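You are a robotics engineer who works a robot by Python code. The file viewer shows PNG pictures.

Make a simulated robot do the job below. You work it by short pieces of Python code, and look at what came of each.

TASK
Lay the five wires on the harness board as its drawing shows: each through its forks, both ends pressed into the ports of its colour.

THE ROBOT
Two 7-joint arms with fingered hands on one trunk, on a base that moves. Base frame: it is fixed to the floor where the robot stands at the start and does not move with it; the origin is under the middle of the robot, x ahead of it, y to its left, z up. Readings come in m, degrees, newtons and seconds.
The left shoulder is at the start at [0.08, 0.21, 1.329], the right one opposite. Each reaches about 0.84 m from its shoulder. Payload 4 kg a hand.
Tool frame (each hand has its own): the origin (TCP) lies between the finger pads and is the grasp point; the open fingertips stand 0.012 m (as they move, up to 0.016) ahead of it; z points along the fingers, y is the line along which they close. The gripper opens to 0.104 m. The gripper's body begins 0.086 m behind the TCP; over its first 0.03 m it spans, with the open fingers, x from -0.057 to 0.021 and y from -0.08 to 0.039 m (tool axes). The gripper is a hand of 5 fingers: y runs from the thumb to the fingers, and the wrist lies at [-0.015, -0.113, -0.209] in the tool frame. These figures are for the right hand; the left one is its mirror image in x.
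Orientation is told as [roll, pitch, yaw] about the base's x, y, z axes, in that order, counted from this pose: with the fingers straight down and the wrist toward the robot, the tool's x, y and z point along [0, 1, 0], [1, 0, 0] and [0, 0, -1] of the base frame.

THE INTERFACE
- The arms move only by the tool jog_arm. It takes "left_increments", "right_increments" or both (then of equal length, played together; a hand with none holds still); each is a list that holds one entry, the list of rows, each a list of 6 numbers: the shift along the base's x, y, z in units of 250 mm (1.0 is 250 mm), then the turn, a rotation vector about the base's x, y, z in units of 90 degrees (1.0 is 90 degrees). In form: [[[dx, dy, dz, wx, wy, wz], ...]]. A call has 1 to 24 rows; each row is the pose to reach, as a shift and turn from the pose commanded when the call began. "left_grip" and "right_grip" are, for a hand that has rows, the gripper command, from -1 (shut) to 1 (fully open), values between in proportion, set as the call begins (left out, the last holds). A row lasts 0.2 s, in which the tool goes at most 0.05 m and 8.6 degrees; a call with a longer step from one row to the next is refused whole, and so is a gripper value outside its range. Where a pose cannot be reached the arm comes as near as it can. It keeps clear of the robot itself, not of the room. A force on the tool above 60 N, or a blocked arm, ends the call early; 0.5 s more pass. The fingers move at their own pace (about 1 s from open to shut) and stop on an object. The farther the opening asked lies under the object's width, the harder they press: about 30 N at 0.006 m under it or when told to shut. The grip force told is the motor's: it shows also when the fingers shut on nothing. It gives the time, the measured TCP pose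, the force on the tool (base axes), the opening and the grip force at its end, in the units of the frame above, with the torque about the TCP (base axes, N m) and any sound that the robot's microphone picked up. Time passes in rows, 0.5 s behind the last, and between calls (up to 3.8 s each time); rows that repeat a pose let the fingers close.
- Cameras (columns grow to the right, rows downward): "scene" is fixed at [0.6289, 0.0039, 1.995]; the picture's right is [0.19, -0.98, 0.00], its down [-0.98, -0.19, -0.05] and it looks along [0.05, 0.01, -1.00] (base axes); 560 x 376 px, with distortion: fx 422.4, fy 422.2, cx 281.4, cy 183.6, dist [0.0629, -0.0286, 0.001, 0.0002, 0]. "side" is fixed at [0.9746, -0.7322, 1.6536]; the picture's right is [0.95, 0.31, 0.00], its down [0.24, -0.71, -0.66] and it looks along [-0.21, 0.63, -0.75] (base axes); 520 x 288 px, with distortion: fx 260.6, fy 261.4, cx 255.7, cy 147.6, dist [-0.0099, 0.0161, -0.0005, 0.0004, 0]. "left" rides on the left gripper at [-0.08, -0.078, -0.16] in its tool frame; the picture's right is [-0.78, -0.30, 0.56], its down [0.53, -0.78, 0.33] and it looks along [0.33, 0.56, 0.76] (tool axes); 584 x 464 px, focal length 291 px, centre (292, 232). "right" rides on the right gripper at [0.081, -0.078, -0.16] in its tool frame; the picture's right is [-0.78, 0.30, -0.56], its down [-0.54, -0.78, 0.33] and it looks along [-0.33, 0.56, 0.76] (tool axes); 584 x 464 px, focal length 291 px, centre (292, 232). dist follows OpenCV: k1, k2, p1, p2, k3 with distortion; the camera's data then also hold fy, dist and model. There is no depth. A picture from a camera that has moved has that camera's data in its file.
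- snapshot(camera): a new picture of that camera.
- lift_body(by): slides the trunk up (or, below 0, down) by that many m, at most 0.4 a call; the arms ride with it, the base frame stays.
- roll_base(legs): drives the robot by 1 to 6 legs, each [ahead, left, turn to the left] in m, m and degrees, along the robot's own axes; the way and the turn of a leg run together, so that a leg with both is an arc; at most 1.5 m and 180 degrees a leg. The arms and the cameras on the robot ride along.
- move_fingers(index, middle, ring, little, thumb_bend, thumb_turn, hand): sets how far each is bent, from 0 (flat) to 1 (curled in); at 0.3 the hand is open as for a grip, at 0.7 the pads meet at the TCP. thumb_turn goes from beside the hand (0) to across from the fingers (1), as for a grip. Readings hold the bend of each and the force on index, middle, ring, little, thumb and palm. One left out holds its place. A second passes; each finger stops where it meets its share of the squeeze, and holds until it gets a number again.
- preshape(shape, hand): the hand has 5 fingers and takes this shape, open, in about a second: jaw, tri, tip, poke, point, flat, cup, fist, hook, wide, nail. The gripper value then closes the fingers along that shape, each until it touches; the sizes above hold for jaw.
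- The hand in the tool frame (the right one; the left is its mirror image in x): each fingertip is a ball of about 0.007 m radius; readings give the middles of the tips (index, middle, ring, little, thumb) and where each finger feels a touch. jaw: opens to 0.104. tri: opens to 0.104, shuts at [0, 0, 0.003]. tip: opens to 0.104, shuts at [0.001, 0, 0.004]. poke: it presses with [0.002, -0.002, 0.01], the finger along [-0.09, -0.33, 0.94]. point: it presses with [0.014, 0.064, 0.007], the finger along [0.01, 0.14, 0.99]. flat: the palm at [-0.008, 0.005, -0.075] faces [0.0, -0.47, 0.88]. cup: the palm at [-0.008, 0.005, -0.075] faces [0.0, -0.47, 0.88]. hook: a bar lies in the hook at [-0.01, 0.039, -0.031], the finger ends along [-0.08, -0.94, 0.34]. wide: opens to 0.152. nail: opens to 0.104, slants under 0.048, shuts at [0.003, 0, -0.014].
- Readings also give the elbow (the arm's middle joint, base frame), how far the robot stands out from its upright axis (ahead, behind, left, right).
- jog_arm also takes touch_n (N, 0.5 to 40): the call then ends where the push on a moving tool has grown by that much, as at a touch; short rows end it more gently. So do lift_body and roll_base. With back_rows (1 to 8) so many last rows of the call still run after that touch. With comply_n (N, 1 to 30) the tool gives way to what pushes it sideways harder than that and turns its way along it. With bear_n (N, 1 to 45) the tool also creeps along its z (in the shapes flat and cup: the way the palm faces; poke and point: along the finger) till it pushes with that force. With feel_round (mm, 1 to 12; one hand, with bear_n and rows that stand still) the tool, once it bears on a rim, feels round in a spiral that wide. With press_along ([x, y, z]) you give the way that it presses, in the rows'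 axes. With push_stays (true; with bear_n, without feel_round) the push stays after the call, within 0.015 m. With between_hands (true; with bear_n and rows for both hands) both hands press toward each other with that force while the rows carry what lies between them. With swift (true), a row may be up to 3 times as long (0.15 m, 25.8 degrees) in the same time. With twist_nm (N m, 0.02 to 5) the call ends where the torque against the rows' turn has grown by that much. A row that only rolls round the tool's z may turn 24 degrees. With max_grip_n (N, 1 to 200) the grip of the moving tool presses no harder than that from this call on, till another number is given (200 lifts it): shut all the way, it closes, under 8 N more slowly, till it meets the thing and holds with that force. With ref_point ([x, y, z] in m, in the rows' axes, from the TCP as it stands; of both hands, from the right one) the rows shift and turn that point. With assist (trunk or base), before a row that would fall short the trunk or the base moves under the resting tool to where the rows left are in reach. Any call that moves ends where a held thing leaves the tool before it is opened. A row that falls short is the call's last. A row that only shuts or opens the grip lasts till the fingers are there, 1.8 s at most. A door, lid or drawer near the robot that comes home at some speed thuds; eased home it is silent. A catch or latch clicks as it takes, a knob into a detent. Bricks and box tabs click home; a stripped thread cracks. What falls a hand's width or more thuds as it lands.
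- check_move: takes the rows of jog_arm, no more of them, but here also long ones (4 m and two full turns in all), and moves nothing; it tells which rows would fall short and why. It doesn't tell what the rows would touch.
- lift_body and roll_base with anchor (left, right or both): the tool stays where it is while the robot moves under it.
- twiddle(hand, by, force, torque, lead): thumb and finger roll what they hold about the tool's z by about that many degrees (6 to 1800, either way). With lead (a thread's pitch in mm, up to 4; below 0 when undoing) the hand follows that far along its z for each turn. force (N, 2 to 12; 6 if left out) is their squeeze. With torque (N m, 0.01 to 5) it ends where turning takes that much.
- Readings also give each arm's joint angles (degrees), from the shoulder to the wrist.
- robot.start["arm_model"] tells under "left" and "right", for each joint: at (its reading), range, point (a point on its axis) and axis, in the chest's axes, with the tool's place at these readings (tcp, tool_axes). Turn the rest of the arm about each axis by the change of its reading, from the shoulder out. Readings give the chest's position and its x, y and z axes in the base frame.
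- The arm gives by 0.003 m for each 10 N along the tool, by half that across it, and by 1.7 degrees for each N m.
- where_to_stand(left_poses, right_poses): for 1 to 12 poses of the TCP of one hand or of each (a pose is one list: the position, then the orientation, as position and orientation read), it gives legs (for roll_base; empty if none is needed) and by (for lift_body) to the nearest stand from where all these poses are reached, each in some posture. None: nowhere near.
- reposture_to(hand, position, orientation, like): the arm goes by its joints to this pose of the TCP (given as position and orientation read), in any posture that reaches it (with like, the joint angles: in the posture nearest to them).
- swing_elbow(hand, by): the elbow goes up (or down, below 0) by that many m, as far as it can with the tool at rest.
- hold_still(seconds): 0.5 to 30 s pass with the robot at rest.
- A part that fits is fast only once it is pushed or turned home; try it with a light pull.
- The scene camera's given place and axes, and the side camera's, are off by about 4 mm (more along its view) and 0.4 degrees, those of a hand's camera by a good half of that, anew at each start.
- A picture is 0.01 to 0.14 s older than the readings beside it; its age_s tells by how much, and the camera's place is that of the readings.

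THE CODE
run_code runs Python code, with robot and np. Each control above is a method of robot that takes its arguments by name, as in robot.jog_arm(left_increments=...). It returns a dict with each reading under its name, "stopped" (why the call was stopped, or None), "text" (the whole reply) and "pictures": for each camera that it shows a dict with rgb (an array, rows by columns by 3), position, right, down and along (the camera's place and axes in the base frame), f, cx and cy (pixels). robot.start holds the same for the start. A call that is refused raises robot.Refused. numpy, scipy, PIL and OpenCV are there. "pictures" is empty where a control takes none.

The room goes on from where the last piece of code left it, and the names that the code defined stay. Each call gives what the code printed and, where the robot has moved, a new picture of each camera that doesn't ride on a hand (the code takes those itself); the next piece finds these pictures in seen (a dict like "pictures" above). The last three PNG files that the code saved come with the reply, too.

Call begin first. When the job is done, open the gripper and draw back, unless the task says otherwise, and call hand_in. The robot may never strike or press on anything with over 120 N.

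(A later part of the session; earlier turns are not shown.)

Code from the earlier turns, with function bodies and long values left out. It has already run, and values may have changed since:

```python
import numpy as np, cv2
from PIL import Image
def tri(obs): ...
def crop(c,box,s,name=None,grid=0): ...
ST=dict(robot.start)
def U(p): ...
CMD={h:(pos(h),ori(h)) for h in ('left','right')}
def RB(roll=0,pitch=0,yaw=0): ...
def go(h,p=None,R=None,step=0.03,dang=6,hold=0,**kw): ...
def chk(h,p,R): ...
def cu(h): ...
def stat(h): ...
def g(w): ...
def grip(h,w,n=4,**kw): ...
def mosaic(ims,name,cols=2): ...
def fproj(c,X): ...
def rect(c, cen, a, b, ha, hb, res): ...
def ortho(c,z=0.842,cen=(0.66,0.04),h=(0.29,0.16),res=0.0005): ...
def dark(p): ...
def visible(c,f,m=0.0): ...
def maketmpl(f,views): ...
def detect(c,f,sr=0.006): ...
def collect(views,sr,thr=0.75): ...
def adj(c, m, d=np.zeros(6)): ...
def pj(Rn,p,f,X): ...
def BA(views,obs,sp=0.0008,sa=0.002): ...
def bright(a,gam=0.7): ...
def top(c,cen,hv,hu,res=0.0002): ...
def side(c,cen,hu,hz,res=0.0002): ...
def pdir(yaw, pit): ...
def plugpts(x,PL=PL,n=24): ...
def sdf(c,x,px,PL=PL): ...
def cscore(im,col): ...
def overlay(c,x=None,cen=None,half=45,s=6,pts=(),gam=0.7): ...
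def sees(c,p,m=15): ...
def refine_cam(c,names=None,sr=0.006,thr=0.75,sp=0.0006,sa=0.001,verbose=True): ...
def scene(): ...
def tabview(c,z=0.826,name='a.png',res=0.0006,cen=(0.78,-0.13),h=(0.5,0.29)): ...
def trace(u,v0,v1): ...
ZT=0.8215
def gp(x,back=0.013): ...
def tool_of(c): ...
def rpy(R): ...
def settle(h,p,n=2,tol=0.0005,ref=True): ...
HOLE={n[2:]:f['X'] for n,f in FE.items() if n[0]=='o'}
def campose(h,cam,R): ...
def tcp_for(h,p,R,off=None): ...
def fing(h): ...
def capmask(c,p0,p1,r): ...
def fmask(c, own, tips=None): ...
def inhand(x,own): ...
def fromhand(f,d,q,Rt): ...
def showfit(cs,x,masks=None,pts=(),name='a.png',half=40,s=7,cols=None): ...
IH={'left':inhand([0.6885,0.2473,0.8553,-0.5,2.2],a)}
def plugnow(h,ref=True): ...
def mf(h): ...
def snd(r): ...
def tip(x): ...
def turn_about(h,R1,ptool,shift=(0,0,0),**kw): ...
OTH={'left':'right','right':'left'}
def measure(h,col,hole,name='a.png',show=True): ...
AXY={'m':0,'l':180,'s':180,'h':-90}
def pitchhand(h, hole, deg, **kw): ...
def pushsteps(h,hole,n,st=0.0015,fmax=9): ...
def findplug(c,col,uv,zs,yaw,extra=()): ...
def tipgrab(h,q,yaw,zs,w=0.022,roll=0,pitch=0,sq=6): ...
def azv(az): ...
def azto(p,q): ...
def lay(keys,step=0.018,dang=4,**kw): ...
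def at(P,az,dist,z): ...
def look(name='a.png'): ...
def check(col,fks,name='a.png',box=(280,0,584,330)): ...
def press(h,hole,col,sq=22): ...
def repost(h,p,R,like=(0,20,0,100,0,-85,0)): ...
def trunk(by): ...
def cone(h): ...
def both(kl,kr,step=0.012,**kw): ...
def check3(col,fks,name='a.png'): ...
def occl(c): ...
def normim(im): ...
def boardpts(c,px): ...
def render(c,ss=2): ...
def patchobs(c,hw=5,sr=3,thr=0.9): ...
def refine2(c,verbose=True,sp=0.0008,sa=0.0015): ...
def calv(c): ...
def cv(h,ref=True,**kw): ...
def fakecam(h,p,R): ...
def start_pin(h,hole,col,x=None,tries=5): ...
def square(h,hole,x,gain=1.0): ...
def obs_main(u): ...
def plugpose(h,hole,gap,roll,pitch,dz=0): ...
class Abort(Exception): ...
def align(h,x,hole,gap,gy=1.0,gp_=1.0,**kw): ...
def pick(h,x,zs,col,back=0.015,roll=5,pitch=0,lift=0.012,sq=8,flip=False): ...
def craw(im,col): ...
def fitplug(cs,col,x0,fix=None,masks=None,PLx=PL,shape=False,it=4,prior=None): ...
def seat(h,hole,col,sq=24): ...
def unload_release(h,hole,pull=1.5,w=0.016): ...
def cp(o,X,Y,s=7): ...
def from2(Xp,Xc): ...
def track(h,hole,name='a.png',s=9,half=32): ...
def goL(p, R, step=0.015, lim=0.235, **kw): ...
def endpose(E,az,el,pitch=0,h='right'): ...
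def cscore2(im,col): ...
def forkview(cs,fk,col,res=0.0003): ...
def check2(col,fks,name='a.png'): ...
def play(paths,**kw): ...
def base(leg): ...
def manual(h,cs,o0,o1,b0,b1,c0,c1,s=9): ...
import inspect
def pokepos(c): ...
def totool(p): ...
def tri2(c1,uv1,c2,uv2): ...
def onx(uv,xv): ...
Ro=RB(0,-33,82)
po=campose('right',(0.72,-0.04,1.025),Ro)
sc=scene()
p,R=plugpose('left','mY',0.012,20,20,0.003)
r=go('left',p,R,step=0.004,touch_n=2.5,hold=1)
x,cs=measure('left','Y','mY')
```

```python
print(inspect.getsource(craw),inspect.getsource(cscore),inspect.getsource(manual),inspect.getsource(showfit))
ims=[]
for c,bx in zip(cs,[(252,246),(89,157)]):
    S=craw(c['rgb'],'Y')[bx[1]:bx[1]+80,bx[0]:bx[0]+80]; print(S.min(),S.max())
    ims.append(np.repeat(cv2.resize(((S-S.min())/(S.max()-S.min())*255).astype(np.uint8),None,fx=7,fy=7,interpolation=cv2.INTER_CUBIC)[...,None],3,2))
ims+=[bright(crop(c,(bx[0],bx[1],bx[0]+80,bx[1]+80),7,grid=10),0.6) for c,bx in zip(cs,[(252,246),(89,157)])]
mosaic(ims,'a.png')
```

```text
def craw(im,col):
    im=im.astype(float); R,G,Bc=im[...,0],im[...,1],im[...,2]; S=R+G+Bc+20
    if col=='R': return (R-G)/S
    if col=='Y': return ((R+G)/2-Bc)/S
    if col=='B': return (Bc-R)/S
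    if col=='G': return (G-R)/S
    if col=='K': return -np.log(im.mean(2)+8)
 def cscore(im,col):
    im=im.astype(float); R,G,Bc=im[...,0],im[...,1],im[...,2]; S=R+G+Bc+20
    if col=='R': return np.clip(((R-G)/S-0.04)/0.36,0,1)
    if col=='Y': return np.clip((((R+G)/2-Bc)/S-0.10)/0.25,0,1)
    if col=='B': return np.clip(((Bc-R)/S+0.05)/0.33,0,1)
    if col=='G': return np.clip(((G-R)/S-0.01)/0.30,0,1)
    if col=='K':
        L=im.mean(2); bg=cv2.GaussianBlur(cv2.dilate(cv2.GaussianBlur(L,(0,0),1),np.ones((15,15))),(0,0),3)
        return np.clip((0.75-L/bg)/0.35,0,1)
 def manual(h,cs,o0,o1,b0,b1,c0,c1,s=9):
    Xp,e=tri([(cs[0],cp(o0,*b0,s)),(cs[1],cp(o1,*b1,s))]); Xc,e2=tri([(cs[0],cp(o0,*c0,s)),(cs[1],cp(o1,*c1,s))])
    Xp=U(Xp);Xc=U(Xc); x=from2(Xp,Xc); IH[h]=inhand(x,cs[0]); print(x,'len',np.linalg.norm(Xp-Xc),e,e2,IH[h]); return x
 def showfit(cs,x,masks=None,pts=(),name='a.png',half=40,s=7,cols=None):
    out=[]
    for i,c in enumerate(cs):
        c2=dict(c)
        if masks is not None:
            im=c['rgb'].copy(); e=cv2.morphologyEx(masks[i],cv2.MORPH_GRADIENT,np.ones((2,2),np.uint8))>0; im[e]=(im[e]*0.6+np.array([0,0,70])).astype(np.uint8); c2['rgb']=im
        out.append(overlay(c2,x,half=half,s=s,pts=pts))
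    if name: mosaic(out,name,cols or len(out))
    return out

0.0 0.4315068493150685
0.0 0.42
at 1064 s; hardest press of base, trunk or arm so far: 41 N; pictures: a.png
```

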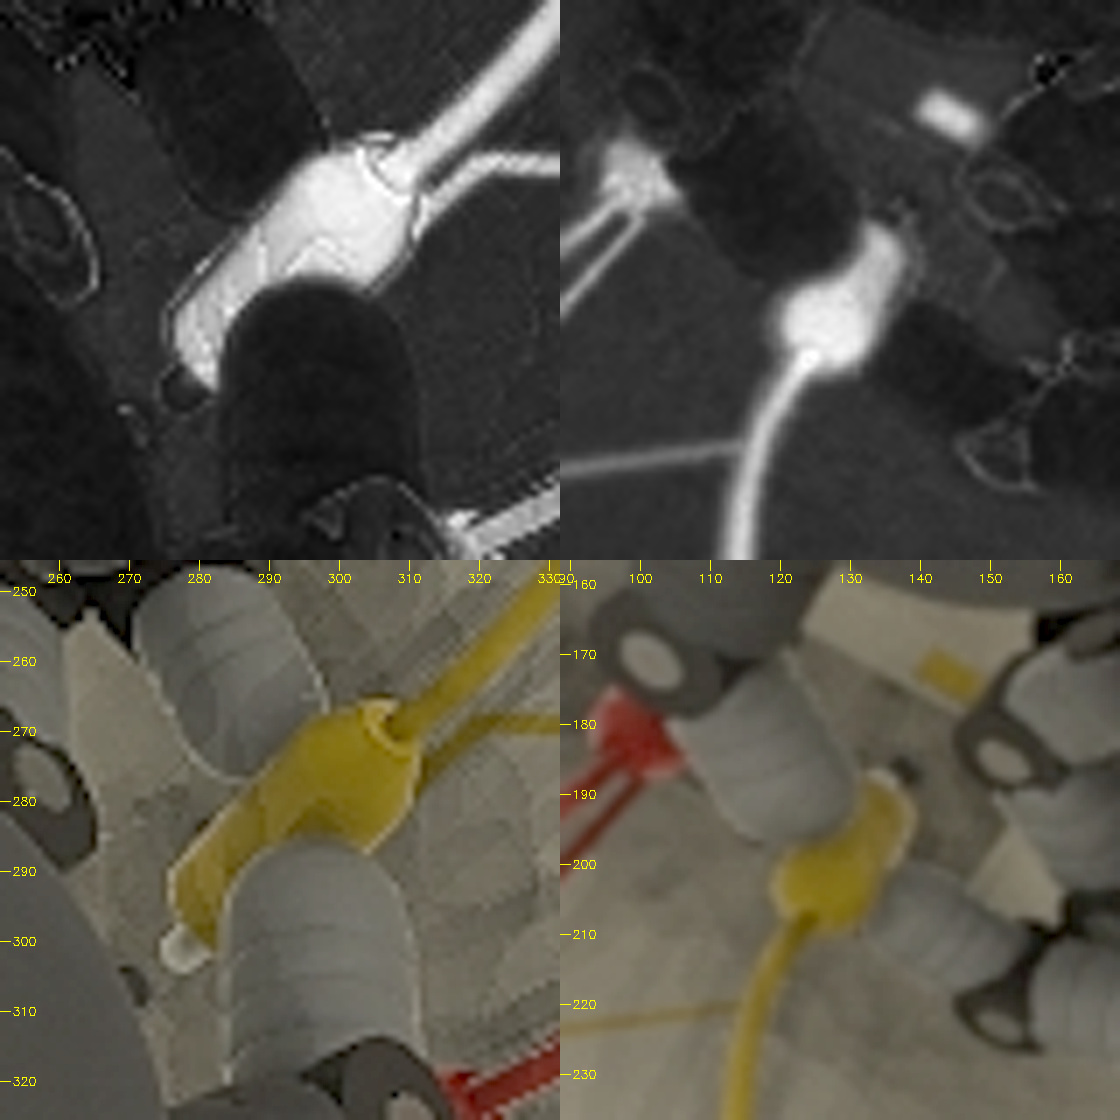

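```python
def man(h,cs,p0,p1,c0,c1,hole):
    Xp,e=tri([(cs[0],np.array(p0)),(cs[1],np.array(p1))]); Xc,e2=tri([(cs[0],np.array(c0)),(cs[1],np.array(c1))])
    Xp=U(Xp);Xc=U(Xc); x=np.array(from2(Xp,Xc)); IH[h]=inhand(x,cs[0]); print(x,'len',np.linalg.norm(Xp-Xc),e,e2,IH[h],'tip-hole',np.round((tip(x)-HOLE[hole])*1000,1)); return x
x=man('left',cs,(277.7,301.0),(134.2,188.5),(307.2,269.2),(123.3,207.2),'mY')
mosaic([overlay(c,x,half=32,s=9,pts=[HOLE['mY'],x[:3]+0.0068*pdir(x[3],x[4]),x[:3]-0.029*pdir(x[3],x[4])],gam=0.55) for c in cs],'a.png')
```

```text
[0.7157 0.2464 0.8605 2.4026 2.3556] len 0.03528211741020466 [array([0.1, 0. ]), array([ 0.1, -0. ])] [array([1. , 0.4]), array([ 0.8, -0.1])] (array([ 0.01  , -0.0034, -0.0085]), array([ 0.9454, -0.0506,  0.322 ])) tip-hole [ -1.8 -11.8   4.3]
at 1064 s; hardest press of base, trunk or arm so far: 41 N; pictures: a.png
```

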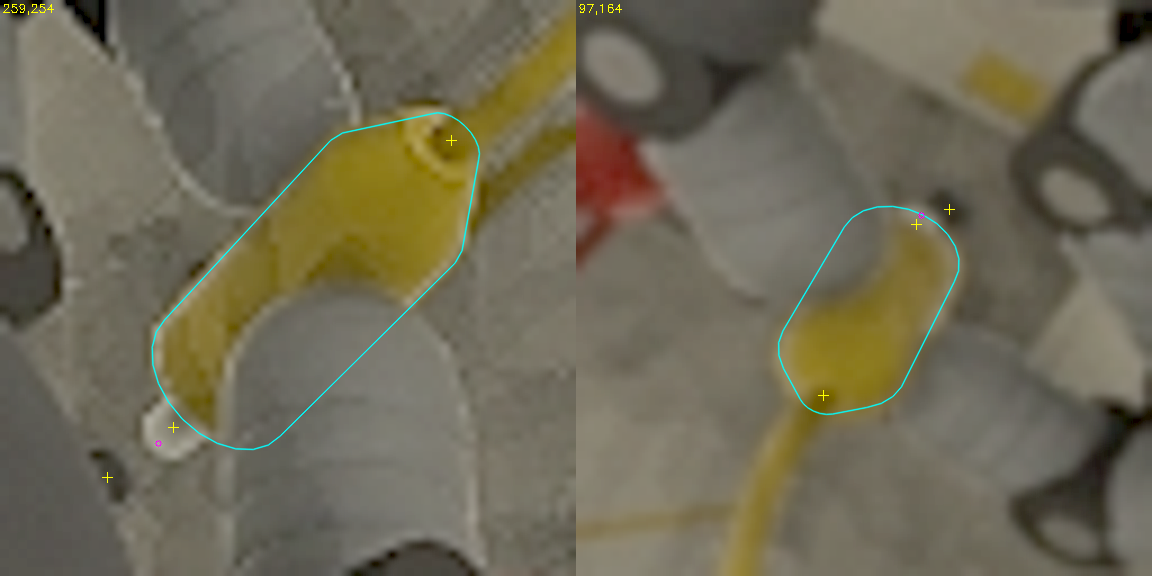

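```python
align('left',x,'mY',0.004,0.7,0.7); fing('left'); print(ST['left_finger forces'],mf('left'))
x,cs=track('left','mY')
```

```text
0.0056 6.2 [-0.0039  0.0088 -0.0132 -0.0033 -0.0135 -0.0143] [5.7 5.7] [[-0.0021, 0.004, -0.0097], [-0.003, -0.0081, -0.0111]]
[5.7, 0.0, 0.1, 0.0, 5.7, 0.0] [-0.3  0.2 -0.3]
tracked [0.7188 0.2538 0.856 ] [0.9 0.8] tip-hole mm [ 1.4 -4.4 -0.4]
at 1064 s; hardest press of base, trunk or arm so far: 41 N; pictures: scene, side, a.png
```

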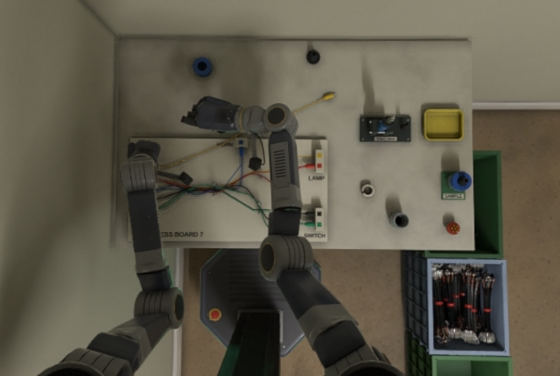

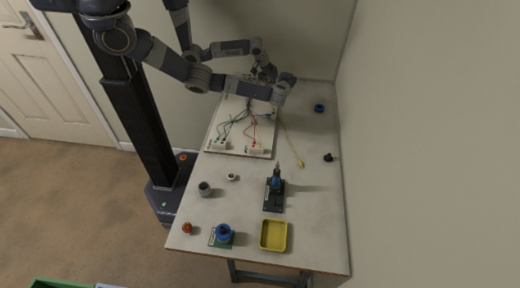

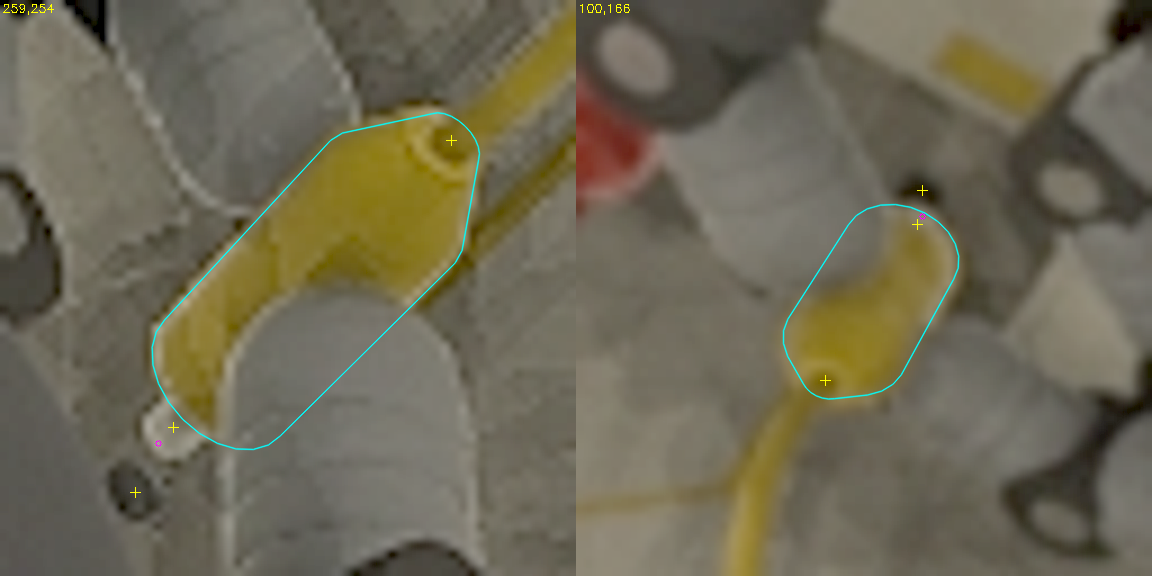

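```python
for k in range(3):
    align('left',x,'mY',0.0015,0.5,0.4); x,cs=track('left','mY',name=None)
    e=tip(x)-HOLE['mY']
    if max(abs(e[0]),abs(e[2]))<0.0007: break
r=pushsteps('left','mY',5,st=0.0015,fmax=2.3); x,cs=track('left','mY'); fing('left')
```

```text
tracked [0.7165 0.2566 0.8565] [0.3 0.2] tip-hole mm [-0.7 -1.6 -0.1]
tracked [0.7177 0.2572 0.8565] [-0.1  0.2] tip-hole mm [ 0.5 -1.1 -0.1]
cmd [0.7162 0.2508 0.8457] face-hole mm [ 0.4 -9.1  0.3] F [-0.1 -1.4  0.1] [5.6, 0.0, 0.1, 0.0, 6.3, 0.0] []
cmd [0.7162 0.2523 0.8457] face-hole mm [-0.2 -7.5  0.8] F [-0.8 -2.3 -0. ] [11.8, 0.0, 0.0, 0.0, 12.5, 0.1] []
cmd [0.7162 0.2538 0.8457] face-hole mm [-0.1 -6.9  0.9] F [-0.6 -4.2 -0.8] [12.5, 0.0, 0.0, 0.1, 13.6, 0.1] []
tracked [0.7171 0.2604 0.8574] [-0.2  0.3] tip-hole mm [-0.1  2.2  0.9]
   0.0054 14.1 [-0.0039  0.0088 -0.0132 -0.0033 -0.0135 -0.0143] [12.5 13.6] [[-0.002, 0.0044, -0.0073], [-0.0004, -0.008, -0.0074]]
at 1068 s; hardest press of base, trunk or arm so far: 41 N; pictures: scene, side, a.png
```

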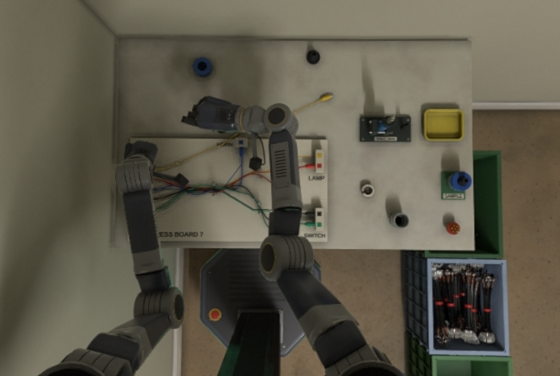

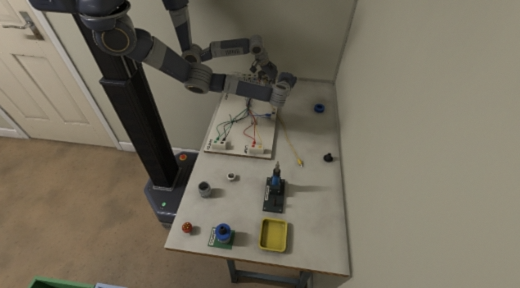

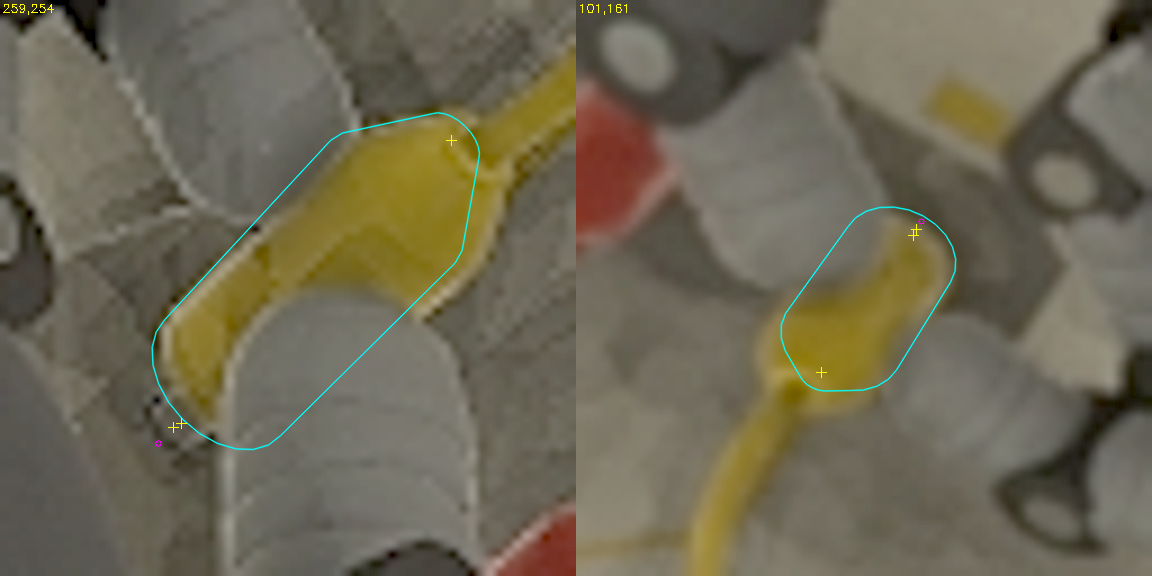

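```python
Xc,e2=tri([(cs[0],np.array((311.4,270.2))),(cs[1],np.array((124.6,203.4)))]); Xc=U(Xc); print(Xc,(Xc-HOLE['mY'])*1000,e2)
x0=np.array(from2(HOLE['mY']+[0,-0.001,0],Xc)); x0[:3]=Xc+0.029*pdir(x0[3],x0[4]); print(x0)
IH['left']=inhand(x0,cs[0]); print(IH['left'])
x1,cs=measure('left','Y','mY',name='b.png')
mosaic([overlay(c,x0,half=32,s=9,pts=[HOLE['mY'],x0[:3]+0.0068*pdir(x0[3],x0[4]),x0[:3]-0.029*pdir(x0[3],x0[4])],gam=0.55) for c in cs],'a.png')
```

```text
[0.7158 0.2326 0.8537] [ -1.3866 -34.5954  -2.8548] [array([0.8, 0.3]), array([ 0.6, -0. ])]
[ 0.717   0.2615  0.8562 -2.3635  4.853 ]
(array([ 0.0106, -0.0031, -0.0069]), array([ 0.9702, -0.0421,  0.2387]))
plug [0.7161 0.2589 0.8585] [ 0.9 11.5] tip-hole mm [-1.3  0.5  3.7] inhand [ 8.8 -4.6 -9.5] [ 0.98 -0.13  0.15]
at 1068 s; hardest press of base, trunk or arm so far: 41 N; pictures: b.png, a.png
```

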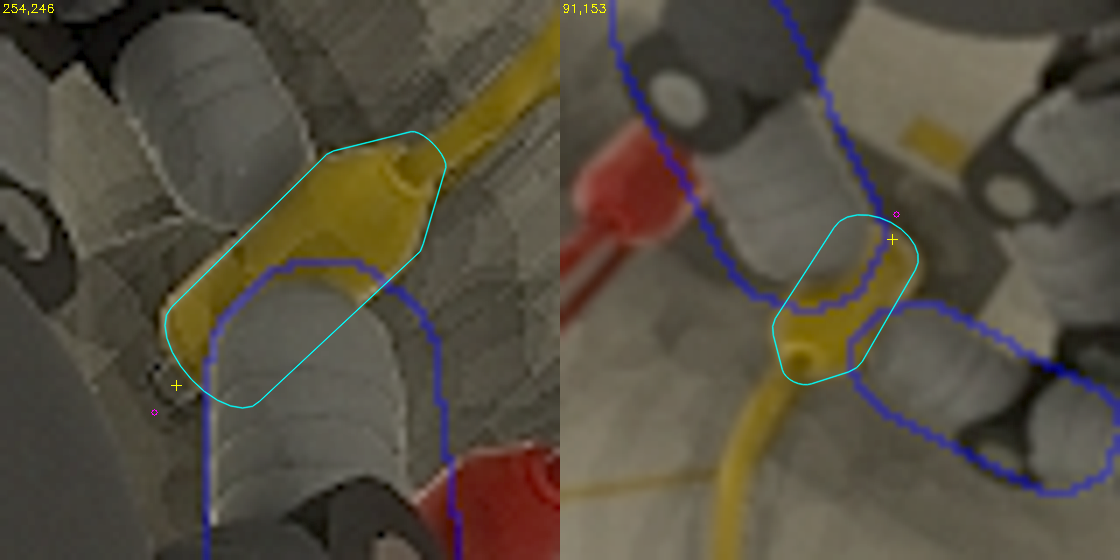

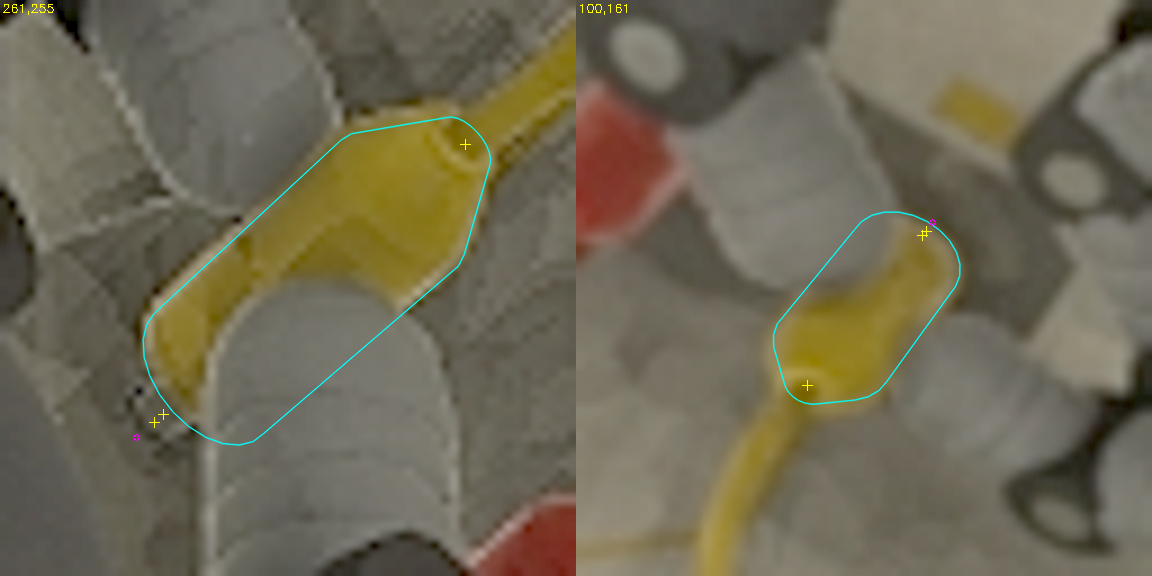

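```python
go('left',cu('left')+[0.0005,0,0.0012],hold=2); print(mf('left'))
grip('left',0,n=3,max_grip_n=20); fing('left')
r=pushsteps('left','mY',2,st=0.003,fmax=13); fing('left')
x,cs=track('left','mY')
```

```text
[-2.  -4.1 -1.1]
   0.0051 20.1 [-0.0039  0.0088 -0.0132 -0.0033 -0.0135 -0.0143] [16.  18.8] [[-0.0019, 0.0046, -0.0085], [-0.0013, -0.0074, -0.0067]]
cmd [0.7167 0.2568 0.8469] face-hole mm [-0.2 -6.5  2.8] F [-2.5 -7.  -1. ] [15.7, 0.1, 0.1, 0.0, 19.6, 0.0] []
cmd [0.7167 0.2598 0.8469] face-hole mm [-0.4 -3.3  3.2] F [-1.6 -8.   0.2] [16.3, 0.0, 0.0, 0.0, 18.4, 0.0] []
   0.005 19.8 [-0.0045  0.0071 -0.0151 -0.0037 -0.0134 -0.0142] [16.3 18.4] [[-0.002, 0.0021, -0.0078], [-0.0009, -0.008, -0.0077]]
tracked [0.7168 0.2639 0.8599] [ 0.9 11.4] tip-hole mm [-0.5  5.5  5.1]
at 1071 s; hardest press of base, trunk or arm so far: 41 N; pictures: scene, side, a.png
```

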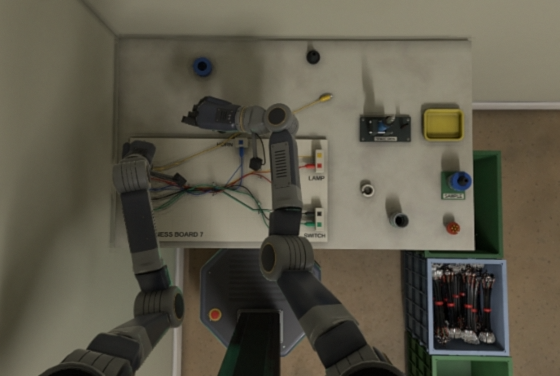

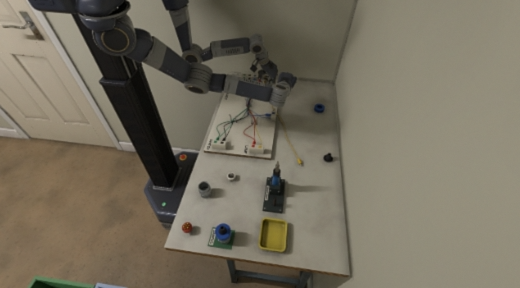

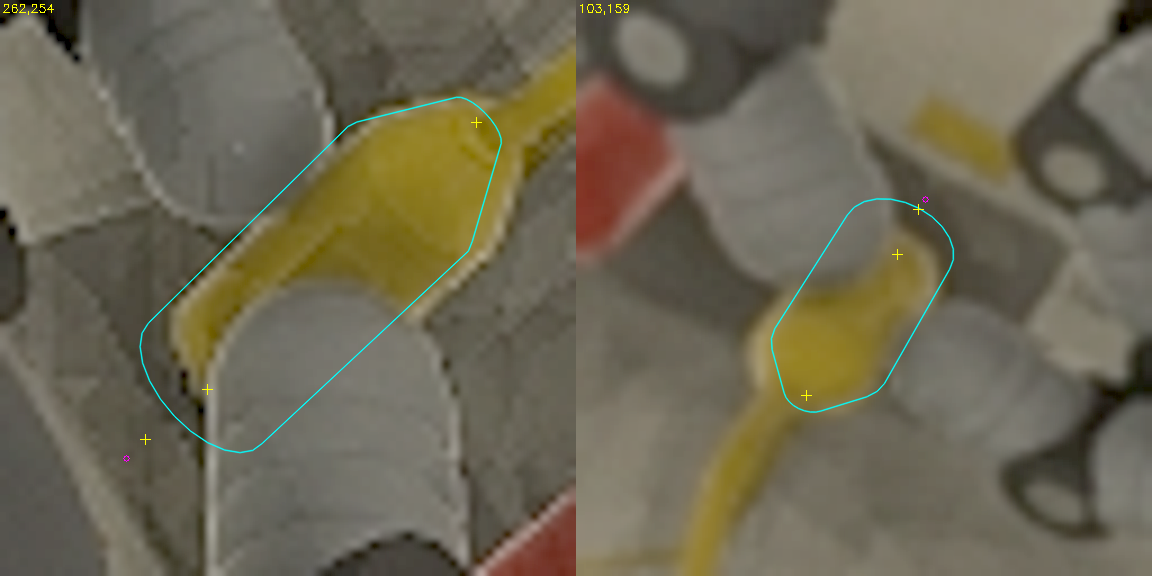

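```python
def fromcone(h,cs,c0,c1,hole,show=True):
    Xc,e2=tri([(cs[0],np.array(c0)),(cs[1],np.array(c1))]); Xc=U(Xc)
    x0=np.array(from2(HOLE[hole],Xc)); x0[:3]=Xc+0.029*pdir(x0[3],x0[4]); IH[h]=inhand(x0,cs[0])
    print('cone-hole',np.round((Xc-HOLE[hole])*1000,1),e2,'plug',x0,'face-hole',np.round((x0[:3]-HOLE[hole])*1000,1),IH[h])
    if show: mosaic([overlay(c,x0,half=32,s=9,pts=[HOLE[hole],x0[:3]-0.029*pdir(x0[3],x0[4])],gam=0.55) for c in cs],'a.png')
    return x0
x=fromcone('left',cs,(316.5,268.4),(126.8,201.5),'mY')
def fitin(h,cs,col,hole,x0):
    def prior(y):
        d=pdir(y[3],y[4]); e=HOLE[hole]-y[:3]; return (e-(e@d)*d)/0.00005
    ms=[fmask(c,cs[0]) for c in cs]; x=fitplug(cs,col,x0,masks=ms,prior=prior); print('fit',x,'face-hole',np.round((x[:3]-HOLE[hole])*1000,1),inhand(x,cs[0])); return x,ms
x2,ms=fitin('left',cs,'Y','mY',x); showfit(cs,x2,ms,[HOLE['mY']],'b.png')
```

```text
cone-hole [ -1.4 -32.9  -1.5] [array([-0.3, -0.1]), array([-0.2, -0. ])] plug [ 0.717   0.2633  0.8564 -2.4701  2.6243] face-hole [-0.2 -4.  -0.2] (array([ 0.0071, -0.0032, -0.0067]), array([ 0.9621, -0.0272,  0.2715]))
fit [ 0.717   0.2626  0.8562 -2.016   3.9108] face-hole [-0.2 -4.7 -0.3] (array([ 0.0064, -0.0031, -0.0068]), array([ 0.9664, -0.0424,  0.2536]))
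at 1071 s; hardest press of base, trunk or arm so far: 41 N; pictures: a.png, b.png
```

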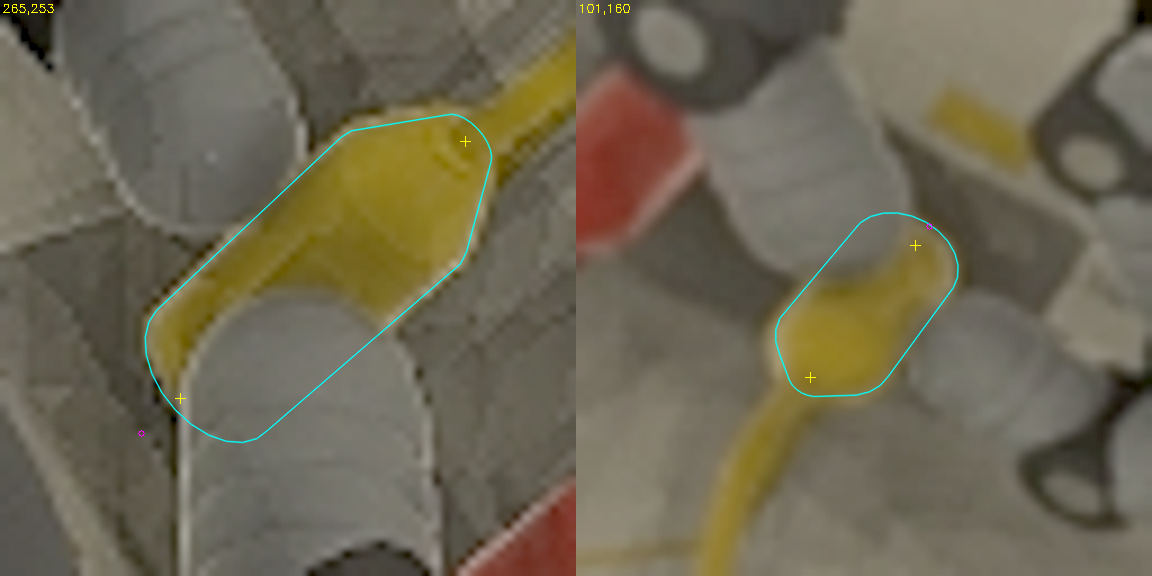

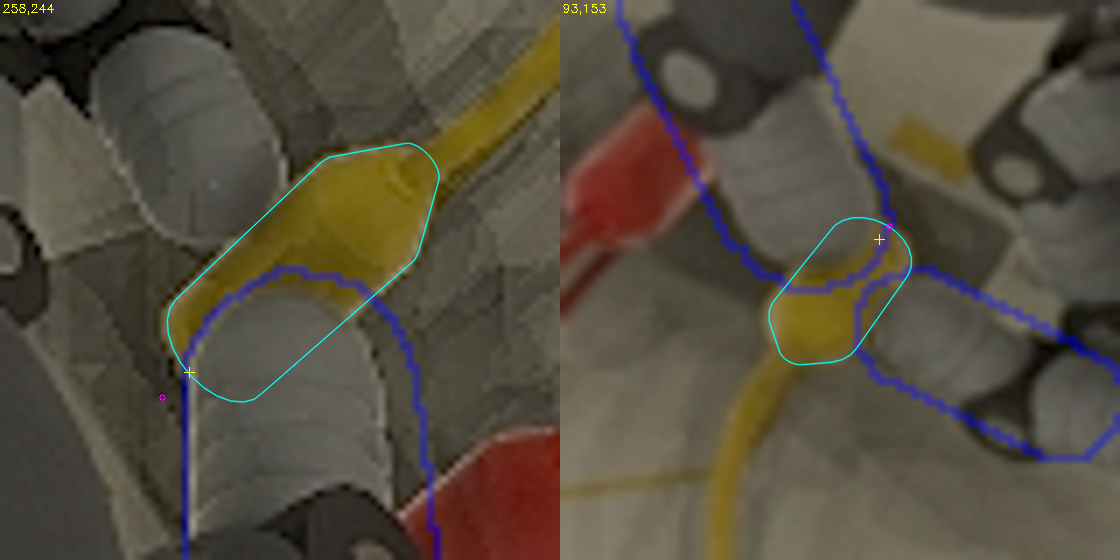

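```python
for i in range(5):
    push=-U(ST['left_mean force'])[1]
    if push<1.0: break
    go('left',cu('left')-[0,np.clip(push/1.9*0.001*0.8,0.0005,0.003),0],hold=3); print(mf('left'))
grip('left',0.015,n=6); fing('left'); print(mf('left'))
a=cv('left',verbose=False); b=cv('right',verbose=False); cs=[a,b]
x2,ms=fitin('left',cs,'Y','mY',x2); showfit(cs,x2,ms,[HOLE['mY']],'b.png'); IH['left']=inhand(x2,a)
```

```text
[-2.  -2.8  1.2]
[-2.8 -0.9  1.7]
   0.0151 0.0 [-0.0033  0.0157 -0.0143 -0.004  -0.0146 -0.0154] [0.  0.4] [[-0.0005, 0.0035, -0.0079], [-0.0013, -0.0081, -0.0077]]
[-0.7 -0.2  0.5]
fit [ 0.7171  0.2628  0.8562 -0.8251  5.3583] face-hole [-0.1 -4.4 -0.4] (array([ 0.0083, -0.0043, -0.0062]), array([ 0.9685, -0.0705,  0.2388]))
at 1075 s; hardest press of base, trunk or arm so far: 41 N; pictures: scene, side, b.png
```

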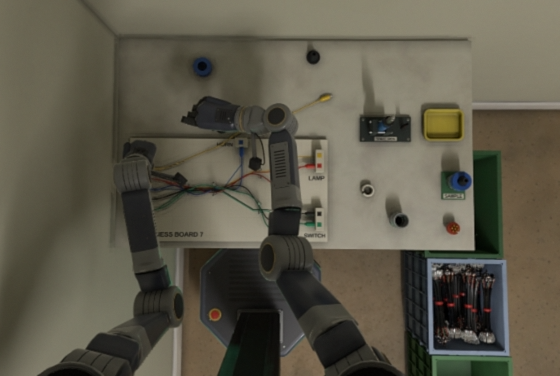

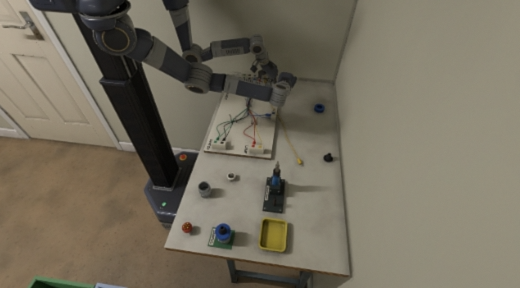

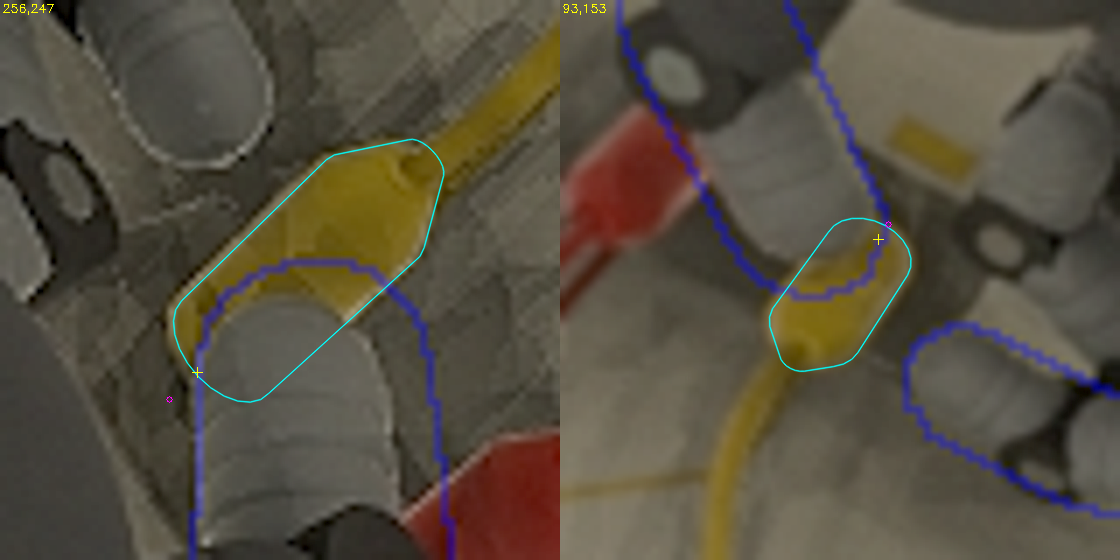

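```python
Rt=CMD['left'][1]
go('left',cu('left')+U(Rt@np.array([-0.002,-0.0022,0.0])),hold=1); print(ST['left_finger forces'])
r=go('left',cu('left')+U(Rt@np.array([-0.0012,0.0,0.0042])),step=0.001,touch_n=2,hold=2); print(r['stopped'],ST['left_finger forces'],mf('left'))
a=cv('left',verbose=False); b=cv('right',verbose=False); cs=[a,b]
x2,ms=fitin('left',cs,'Y','mY',x2); showfit(cs,x2,ms,[HOLE['mY']],'b.png'); IH['left']=inhand(x2,a); fing('left')
```

```text
[0.1, 0.0, 0.0, 0.1, 0.1, 0.1]
None [0.0, 0.0, 0.0, 0.0, 0.0, 0.1] [0.3 0.2 0.1]
fit [ 0.7171  0.2626  0.8561 -1.2378  5.337 ] face-hole [-0.1 -4.6 -0.4] (array([ 0.0107, -0.0013, -0.0109]), array([ 0.9703, -0.0631,  0.2334]))
   0.0151 0.1 [-0.0033  0.0157 -0.0143 -0.004  -0.0146 -0.0154] [0. 0.] [[-0.0005, 0.0035, -0.0079], [-0.0013, -0.0081, -0.0077]]
at 1077 s; hardest press of base, trunk or arm so far: 41 N; pictures: scene, side, b.png
```

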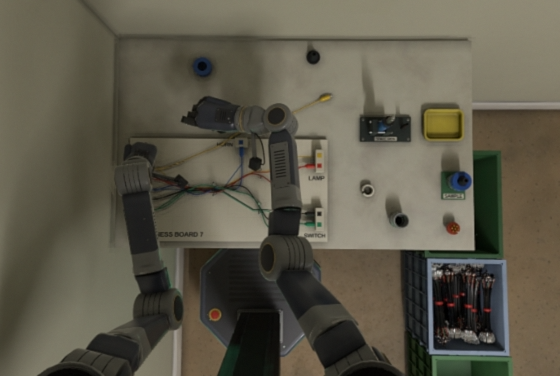

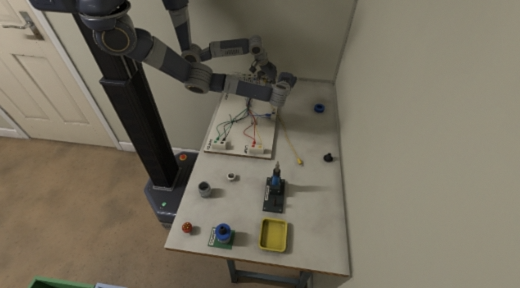

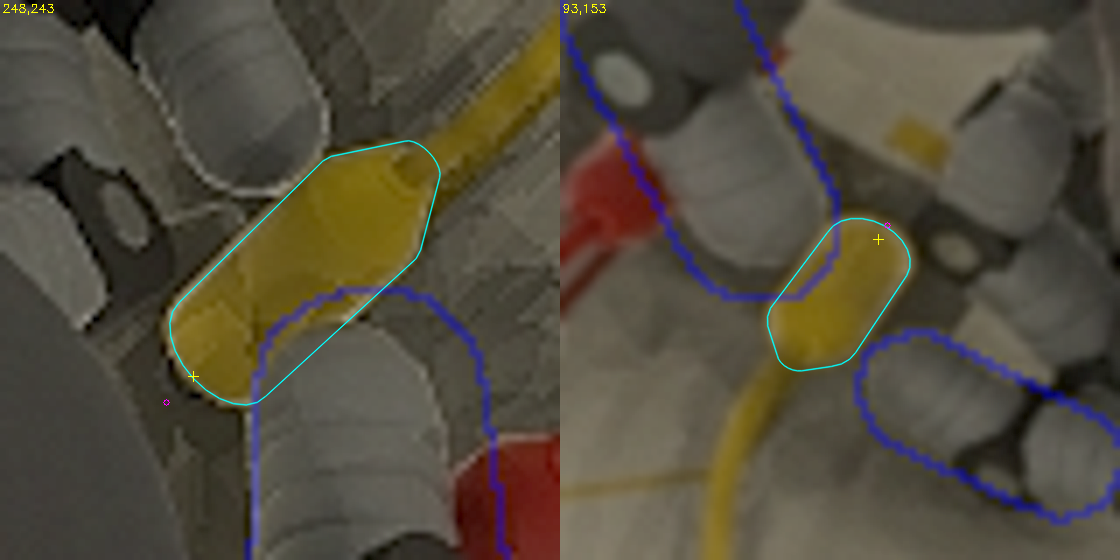

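```python
go('left',cu('left')+U(Rt@np.array([0,0.0012,0.0])),hold=1)
grip('left',0,n=6,max_grip_n=8); fing('left'); print(mf('left'))
grip('left',0,n=3,max_grip_n=24); fing('left'); print(mf('left'))
def seat2(h,hole,col,x,n=6,fmax=15):
    d=pdir(AXY[hole[0]],0)
    for i in range(n):
        a=cv(h,verbose=False); b=cv(OTH[h],verbose=False); cs=[a,b]
        x,ms=fitin(h,cs,col,hole,x); IH[h]=inhand(x,a)
        if abs(IH[h][0][0])<0.0065 or -U(ST[h+'_mean force'])@d>fmax: print('stop'); break
        r=pushsteps(h,hole,1,st=0.003,fmax=15)
        if snd(r) or r['stopped']: break
    a=cv(h,verbose=False); b=cv(OTH[h],verbose=False); cs=[a,b]
    x,ms=fitin(h,cs,col,hole,x); showfit(cs,x,ms,[HOLE[hole]],'b.png'); fing(h); return x
go('left',cu('left')+[0,0,0.001],hold=1)
x2=seat2('left','mY','Y',x2)
```

```text
0.0061 7.9 [-0.0037  0.0086 -0.013  -0.0032 -0.0124 -0.0158] [6.7 7. ] [[-0.0041, 0.0052, -0.0125], [-0.0017, -0.0071, -0.0161]]
[-0.2 -0.1  0.4]
   0.0059 24.2 [-0.0046  0.0092 -0.0135 -0.0023 -0.0112 -0.0164] [20.4 21.3] [[-0.0036, 0.0046, -0.0136], [-0.0018, -0.0062, -0.016]]
[-0.5  0.   0.4]
fit [0.7174 0.2631 0.8563 2.722  4.2211] face-hole [ 0.2 -4.1 -0.3] (array([ 0.0126, -0.0022, -0.0103]), array([ 0.954 , -0.121 ,  0.2744]))
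cmd [0.714  0.257  0.8436] face-hole mm [ 0.4 -3.5  0.9] F [-0.7 -5.5 -1.4] [22.0, 0.1, 0.1, 0.0, 22.1, 0.0] []
fit [0.7175 0.2637 0.8565 4.2107 1.5931] face-hole [ 0.3 -3.5 -0.1] (array([ 0.0123, -0.002 , -0.0093]), array([ 0.9377, -0.1337,  0.3208]))
cmd [0.714  0.26   0.8436] face-hole mm [ 0.8 -2.6 -0.8] F [-0.2 -9.6 -1.5] [22.7, 0.1, 0.1, 0.0, 22.3, 0.0] []
fit [ 0.7175  0.2629  0.8566  4.4087 -0.1967] face-hole [ 0.3 -4.3  0. ] (array([ 0.0109, -0.0026, -0.0104]), array([ 0.9273, -0.1263,  0.3525]))
cmd [0.714  0.263  0.8436] face-hole mm [ 0.9 -3.2 -0.1] F [ -0.5 -11.7   0. ] [22.5, 0.0, 0.0, 0.1, 23.2, 0.1] []
fit [ 0.7173  0.2668  0.8564 13.9003 20.1272] face-hole [ 0.1 -0.4 -0.1] (array([ 0.0134, -0.0035, -0.0093]), array([ 0.9224, -0.3817,  0.0594]))
cmd [0.714  0.266  0.8436] face-hole mm [-0.1  3.8 -0.6] F [ -1.9 -11.6  -0.4] [23.2, 0.1, 0.0, 0.0, 24.4, 0.0] ['heard: snap']
fit [0.717  0.2684 0.8568 9.0809 8.5562] face-hole [-0.2  1.2  0.2] (array([ 0.0112, -0.0038, -0.0108]), array([ 0.939 , -0.2531,  0.233 ]))
   0.0061 23.6 [-0.0048  0.0089 -0.0146 -0.0042 -0.0105 -0.0159] [23.2 24.4] [[-0.0035, 0.0035, -0.0142], [-0.0034, -0.0069, -0.0157]]
at 1084 s; hardest press of base, trunk or arm so far: 41 N; pictures: scene, side, b.png
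```

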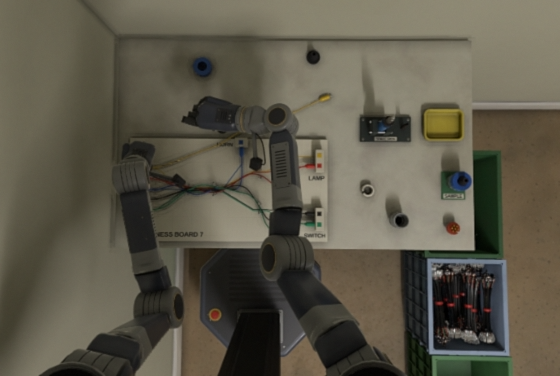

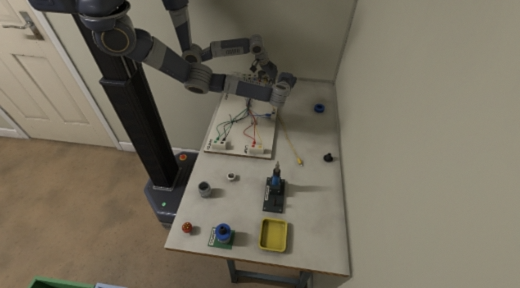

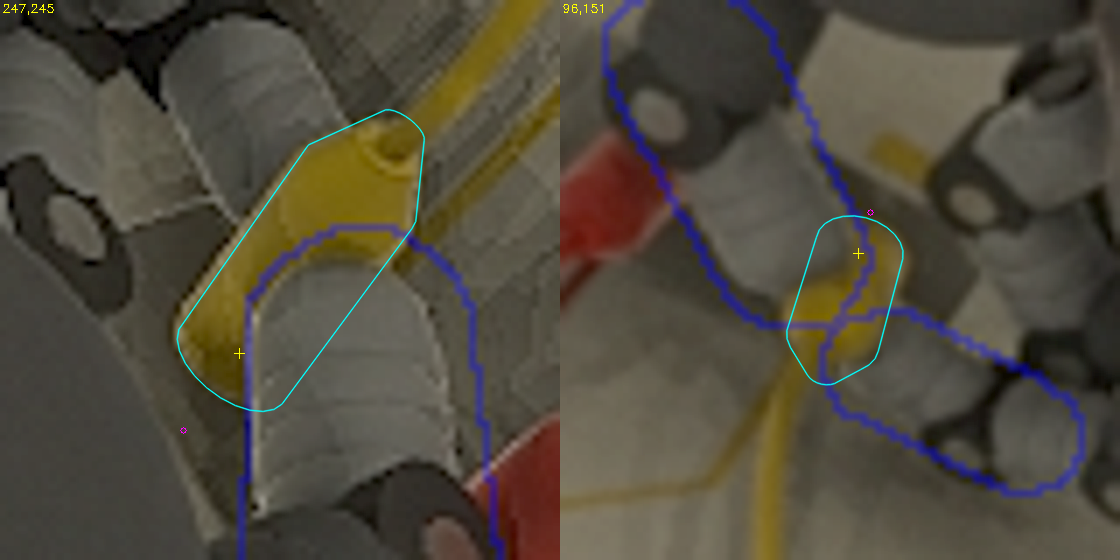

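```python
unload_release('left','mY',w=0.0145)
goL(cu('left')+[0.0,-0.005,0.04],CMD['left'][1],step=0.012)
b=cv('right'); Image.fromarray(bright(crop(b,(0,100,220,260),5))).save('b.png')
go('right',[0.82,-0.03,1.0],RB(0,-20,50),step=0.02)
go('right',[0.86,-0.22,0.97],RB(-10,0,15),step=0.025)
goL([0.70,0.21,0.97],RB(0,-5,-10),step=0.015); grip('left',0.021,n=3)
trunk(-0.07)
sc=scene(); t=tabview(sc,name='a.png',cen=(0.76,0.0),h=(0.35,0.22),res=0.0006)
Rg=RB(-20,0,20); print(chk('right',tcp_for('right',[0.92,-0.24,ZT+0.006],Rg),Rg)[:300])
```

```text
back [-1.6 -8.2 -0.3] []
 back [-1.2 -2.3  0.3] []
 back [-2.   2.3  0.2] []
   0.0148 0.1 [-0.0036  0.0145 -0.0149 -0.0012 -0.0149 -0.0151] [0.1 0.1] [[-0.0038, 0.0055, -0.014], [-0.0028, -0.0076, -0.0155]]
[-0.2  0.6  0.1] []
refine2 right 18 0 med px 0.08 shift mm [-0.5  0.9  1.1] deg [0.04 0.04 0.01]
[0.259, 0.0154, 1.2493]
every row is in reach
right fingertips at the last pose, as now bent (base frame): [[0.964, -0.065, 0.826], [0.945, -0.075, 0.862], [0.949, -0.087, 0.875], [0.952, -0.095, 0.885], [0.933, -0.082, 0.828]]
at 1103 s; hardest press of base, trunk or arm so far: 41 N; pictures: scene, side, b.png, a.png
```

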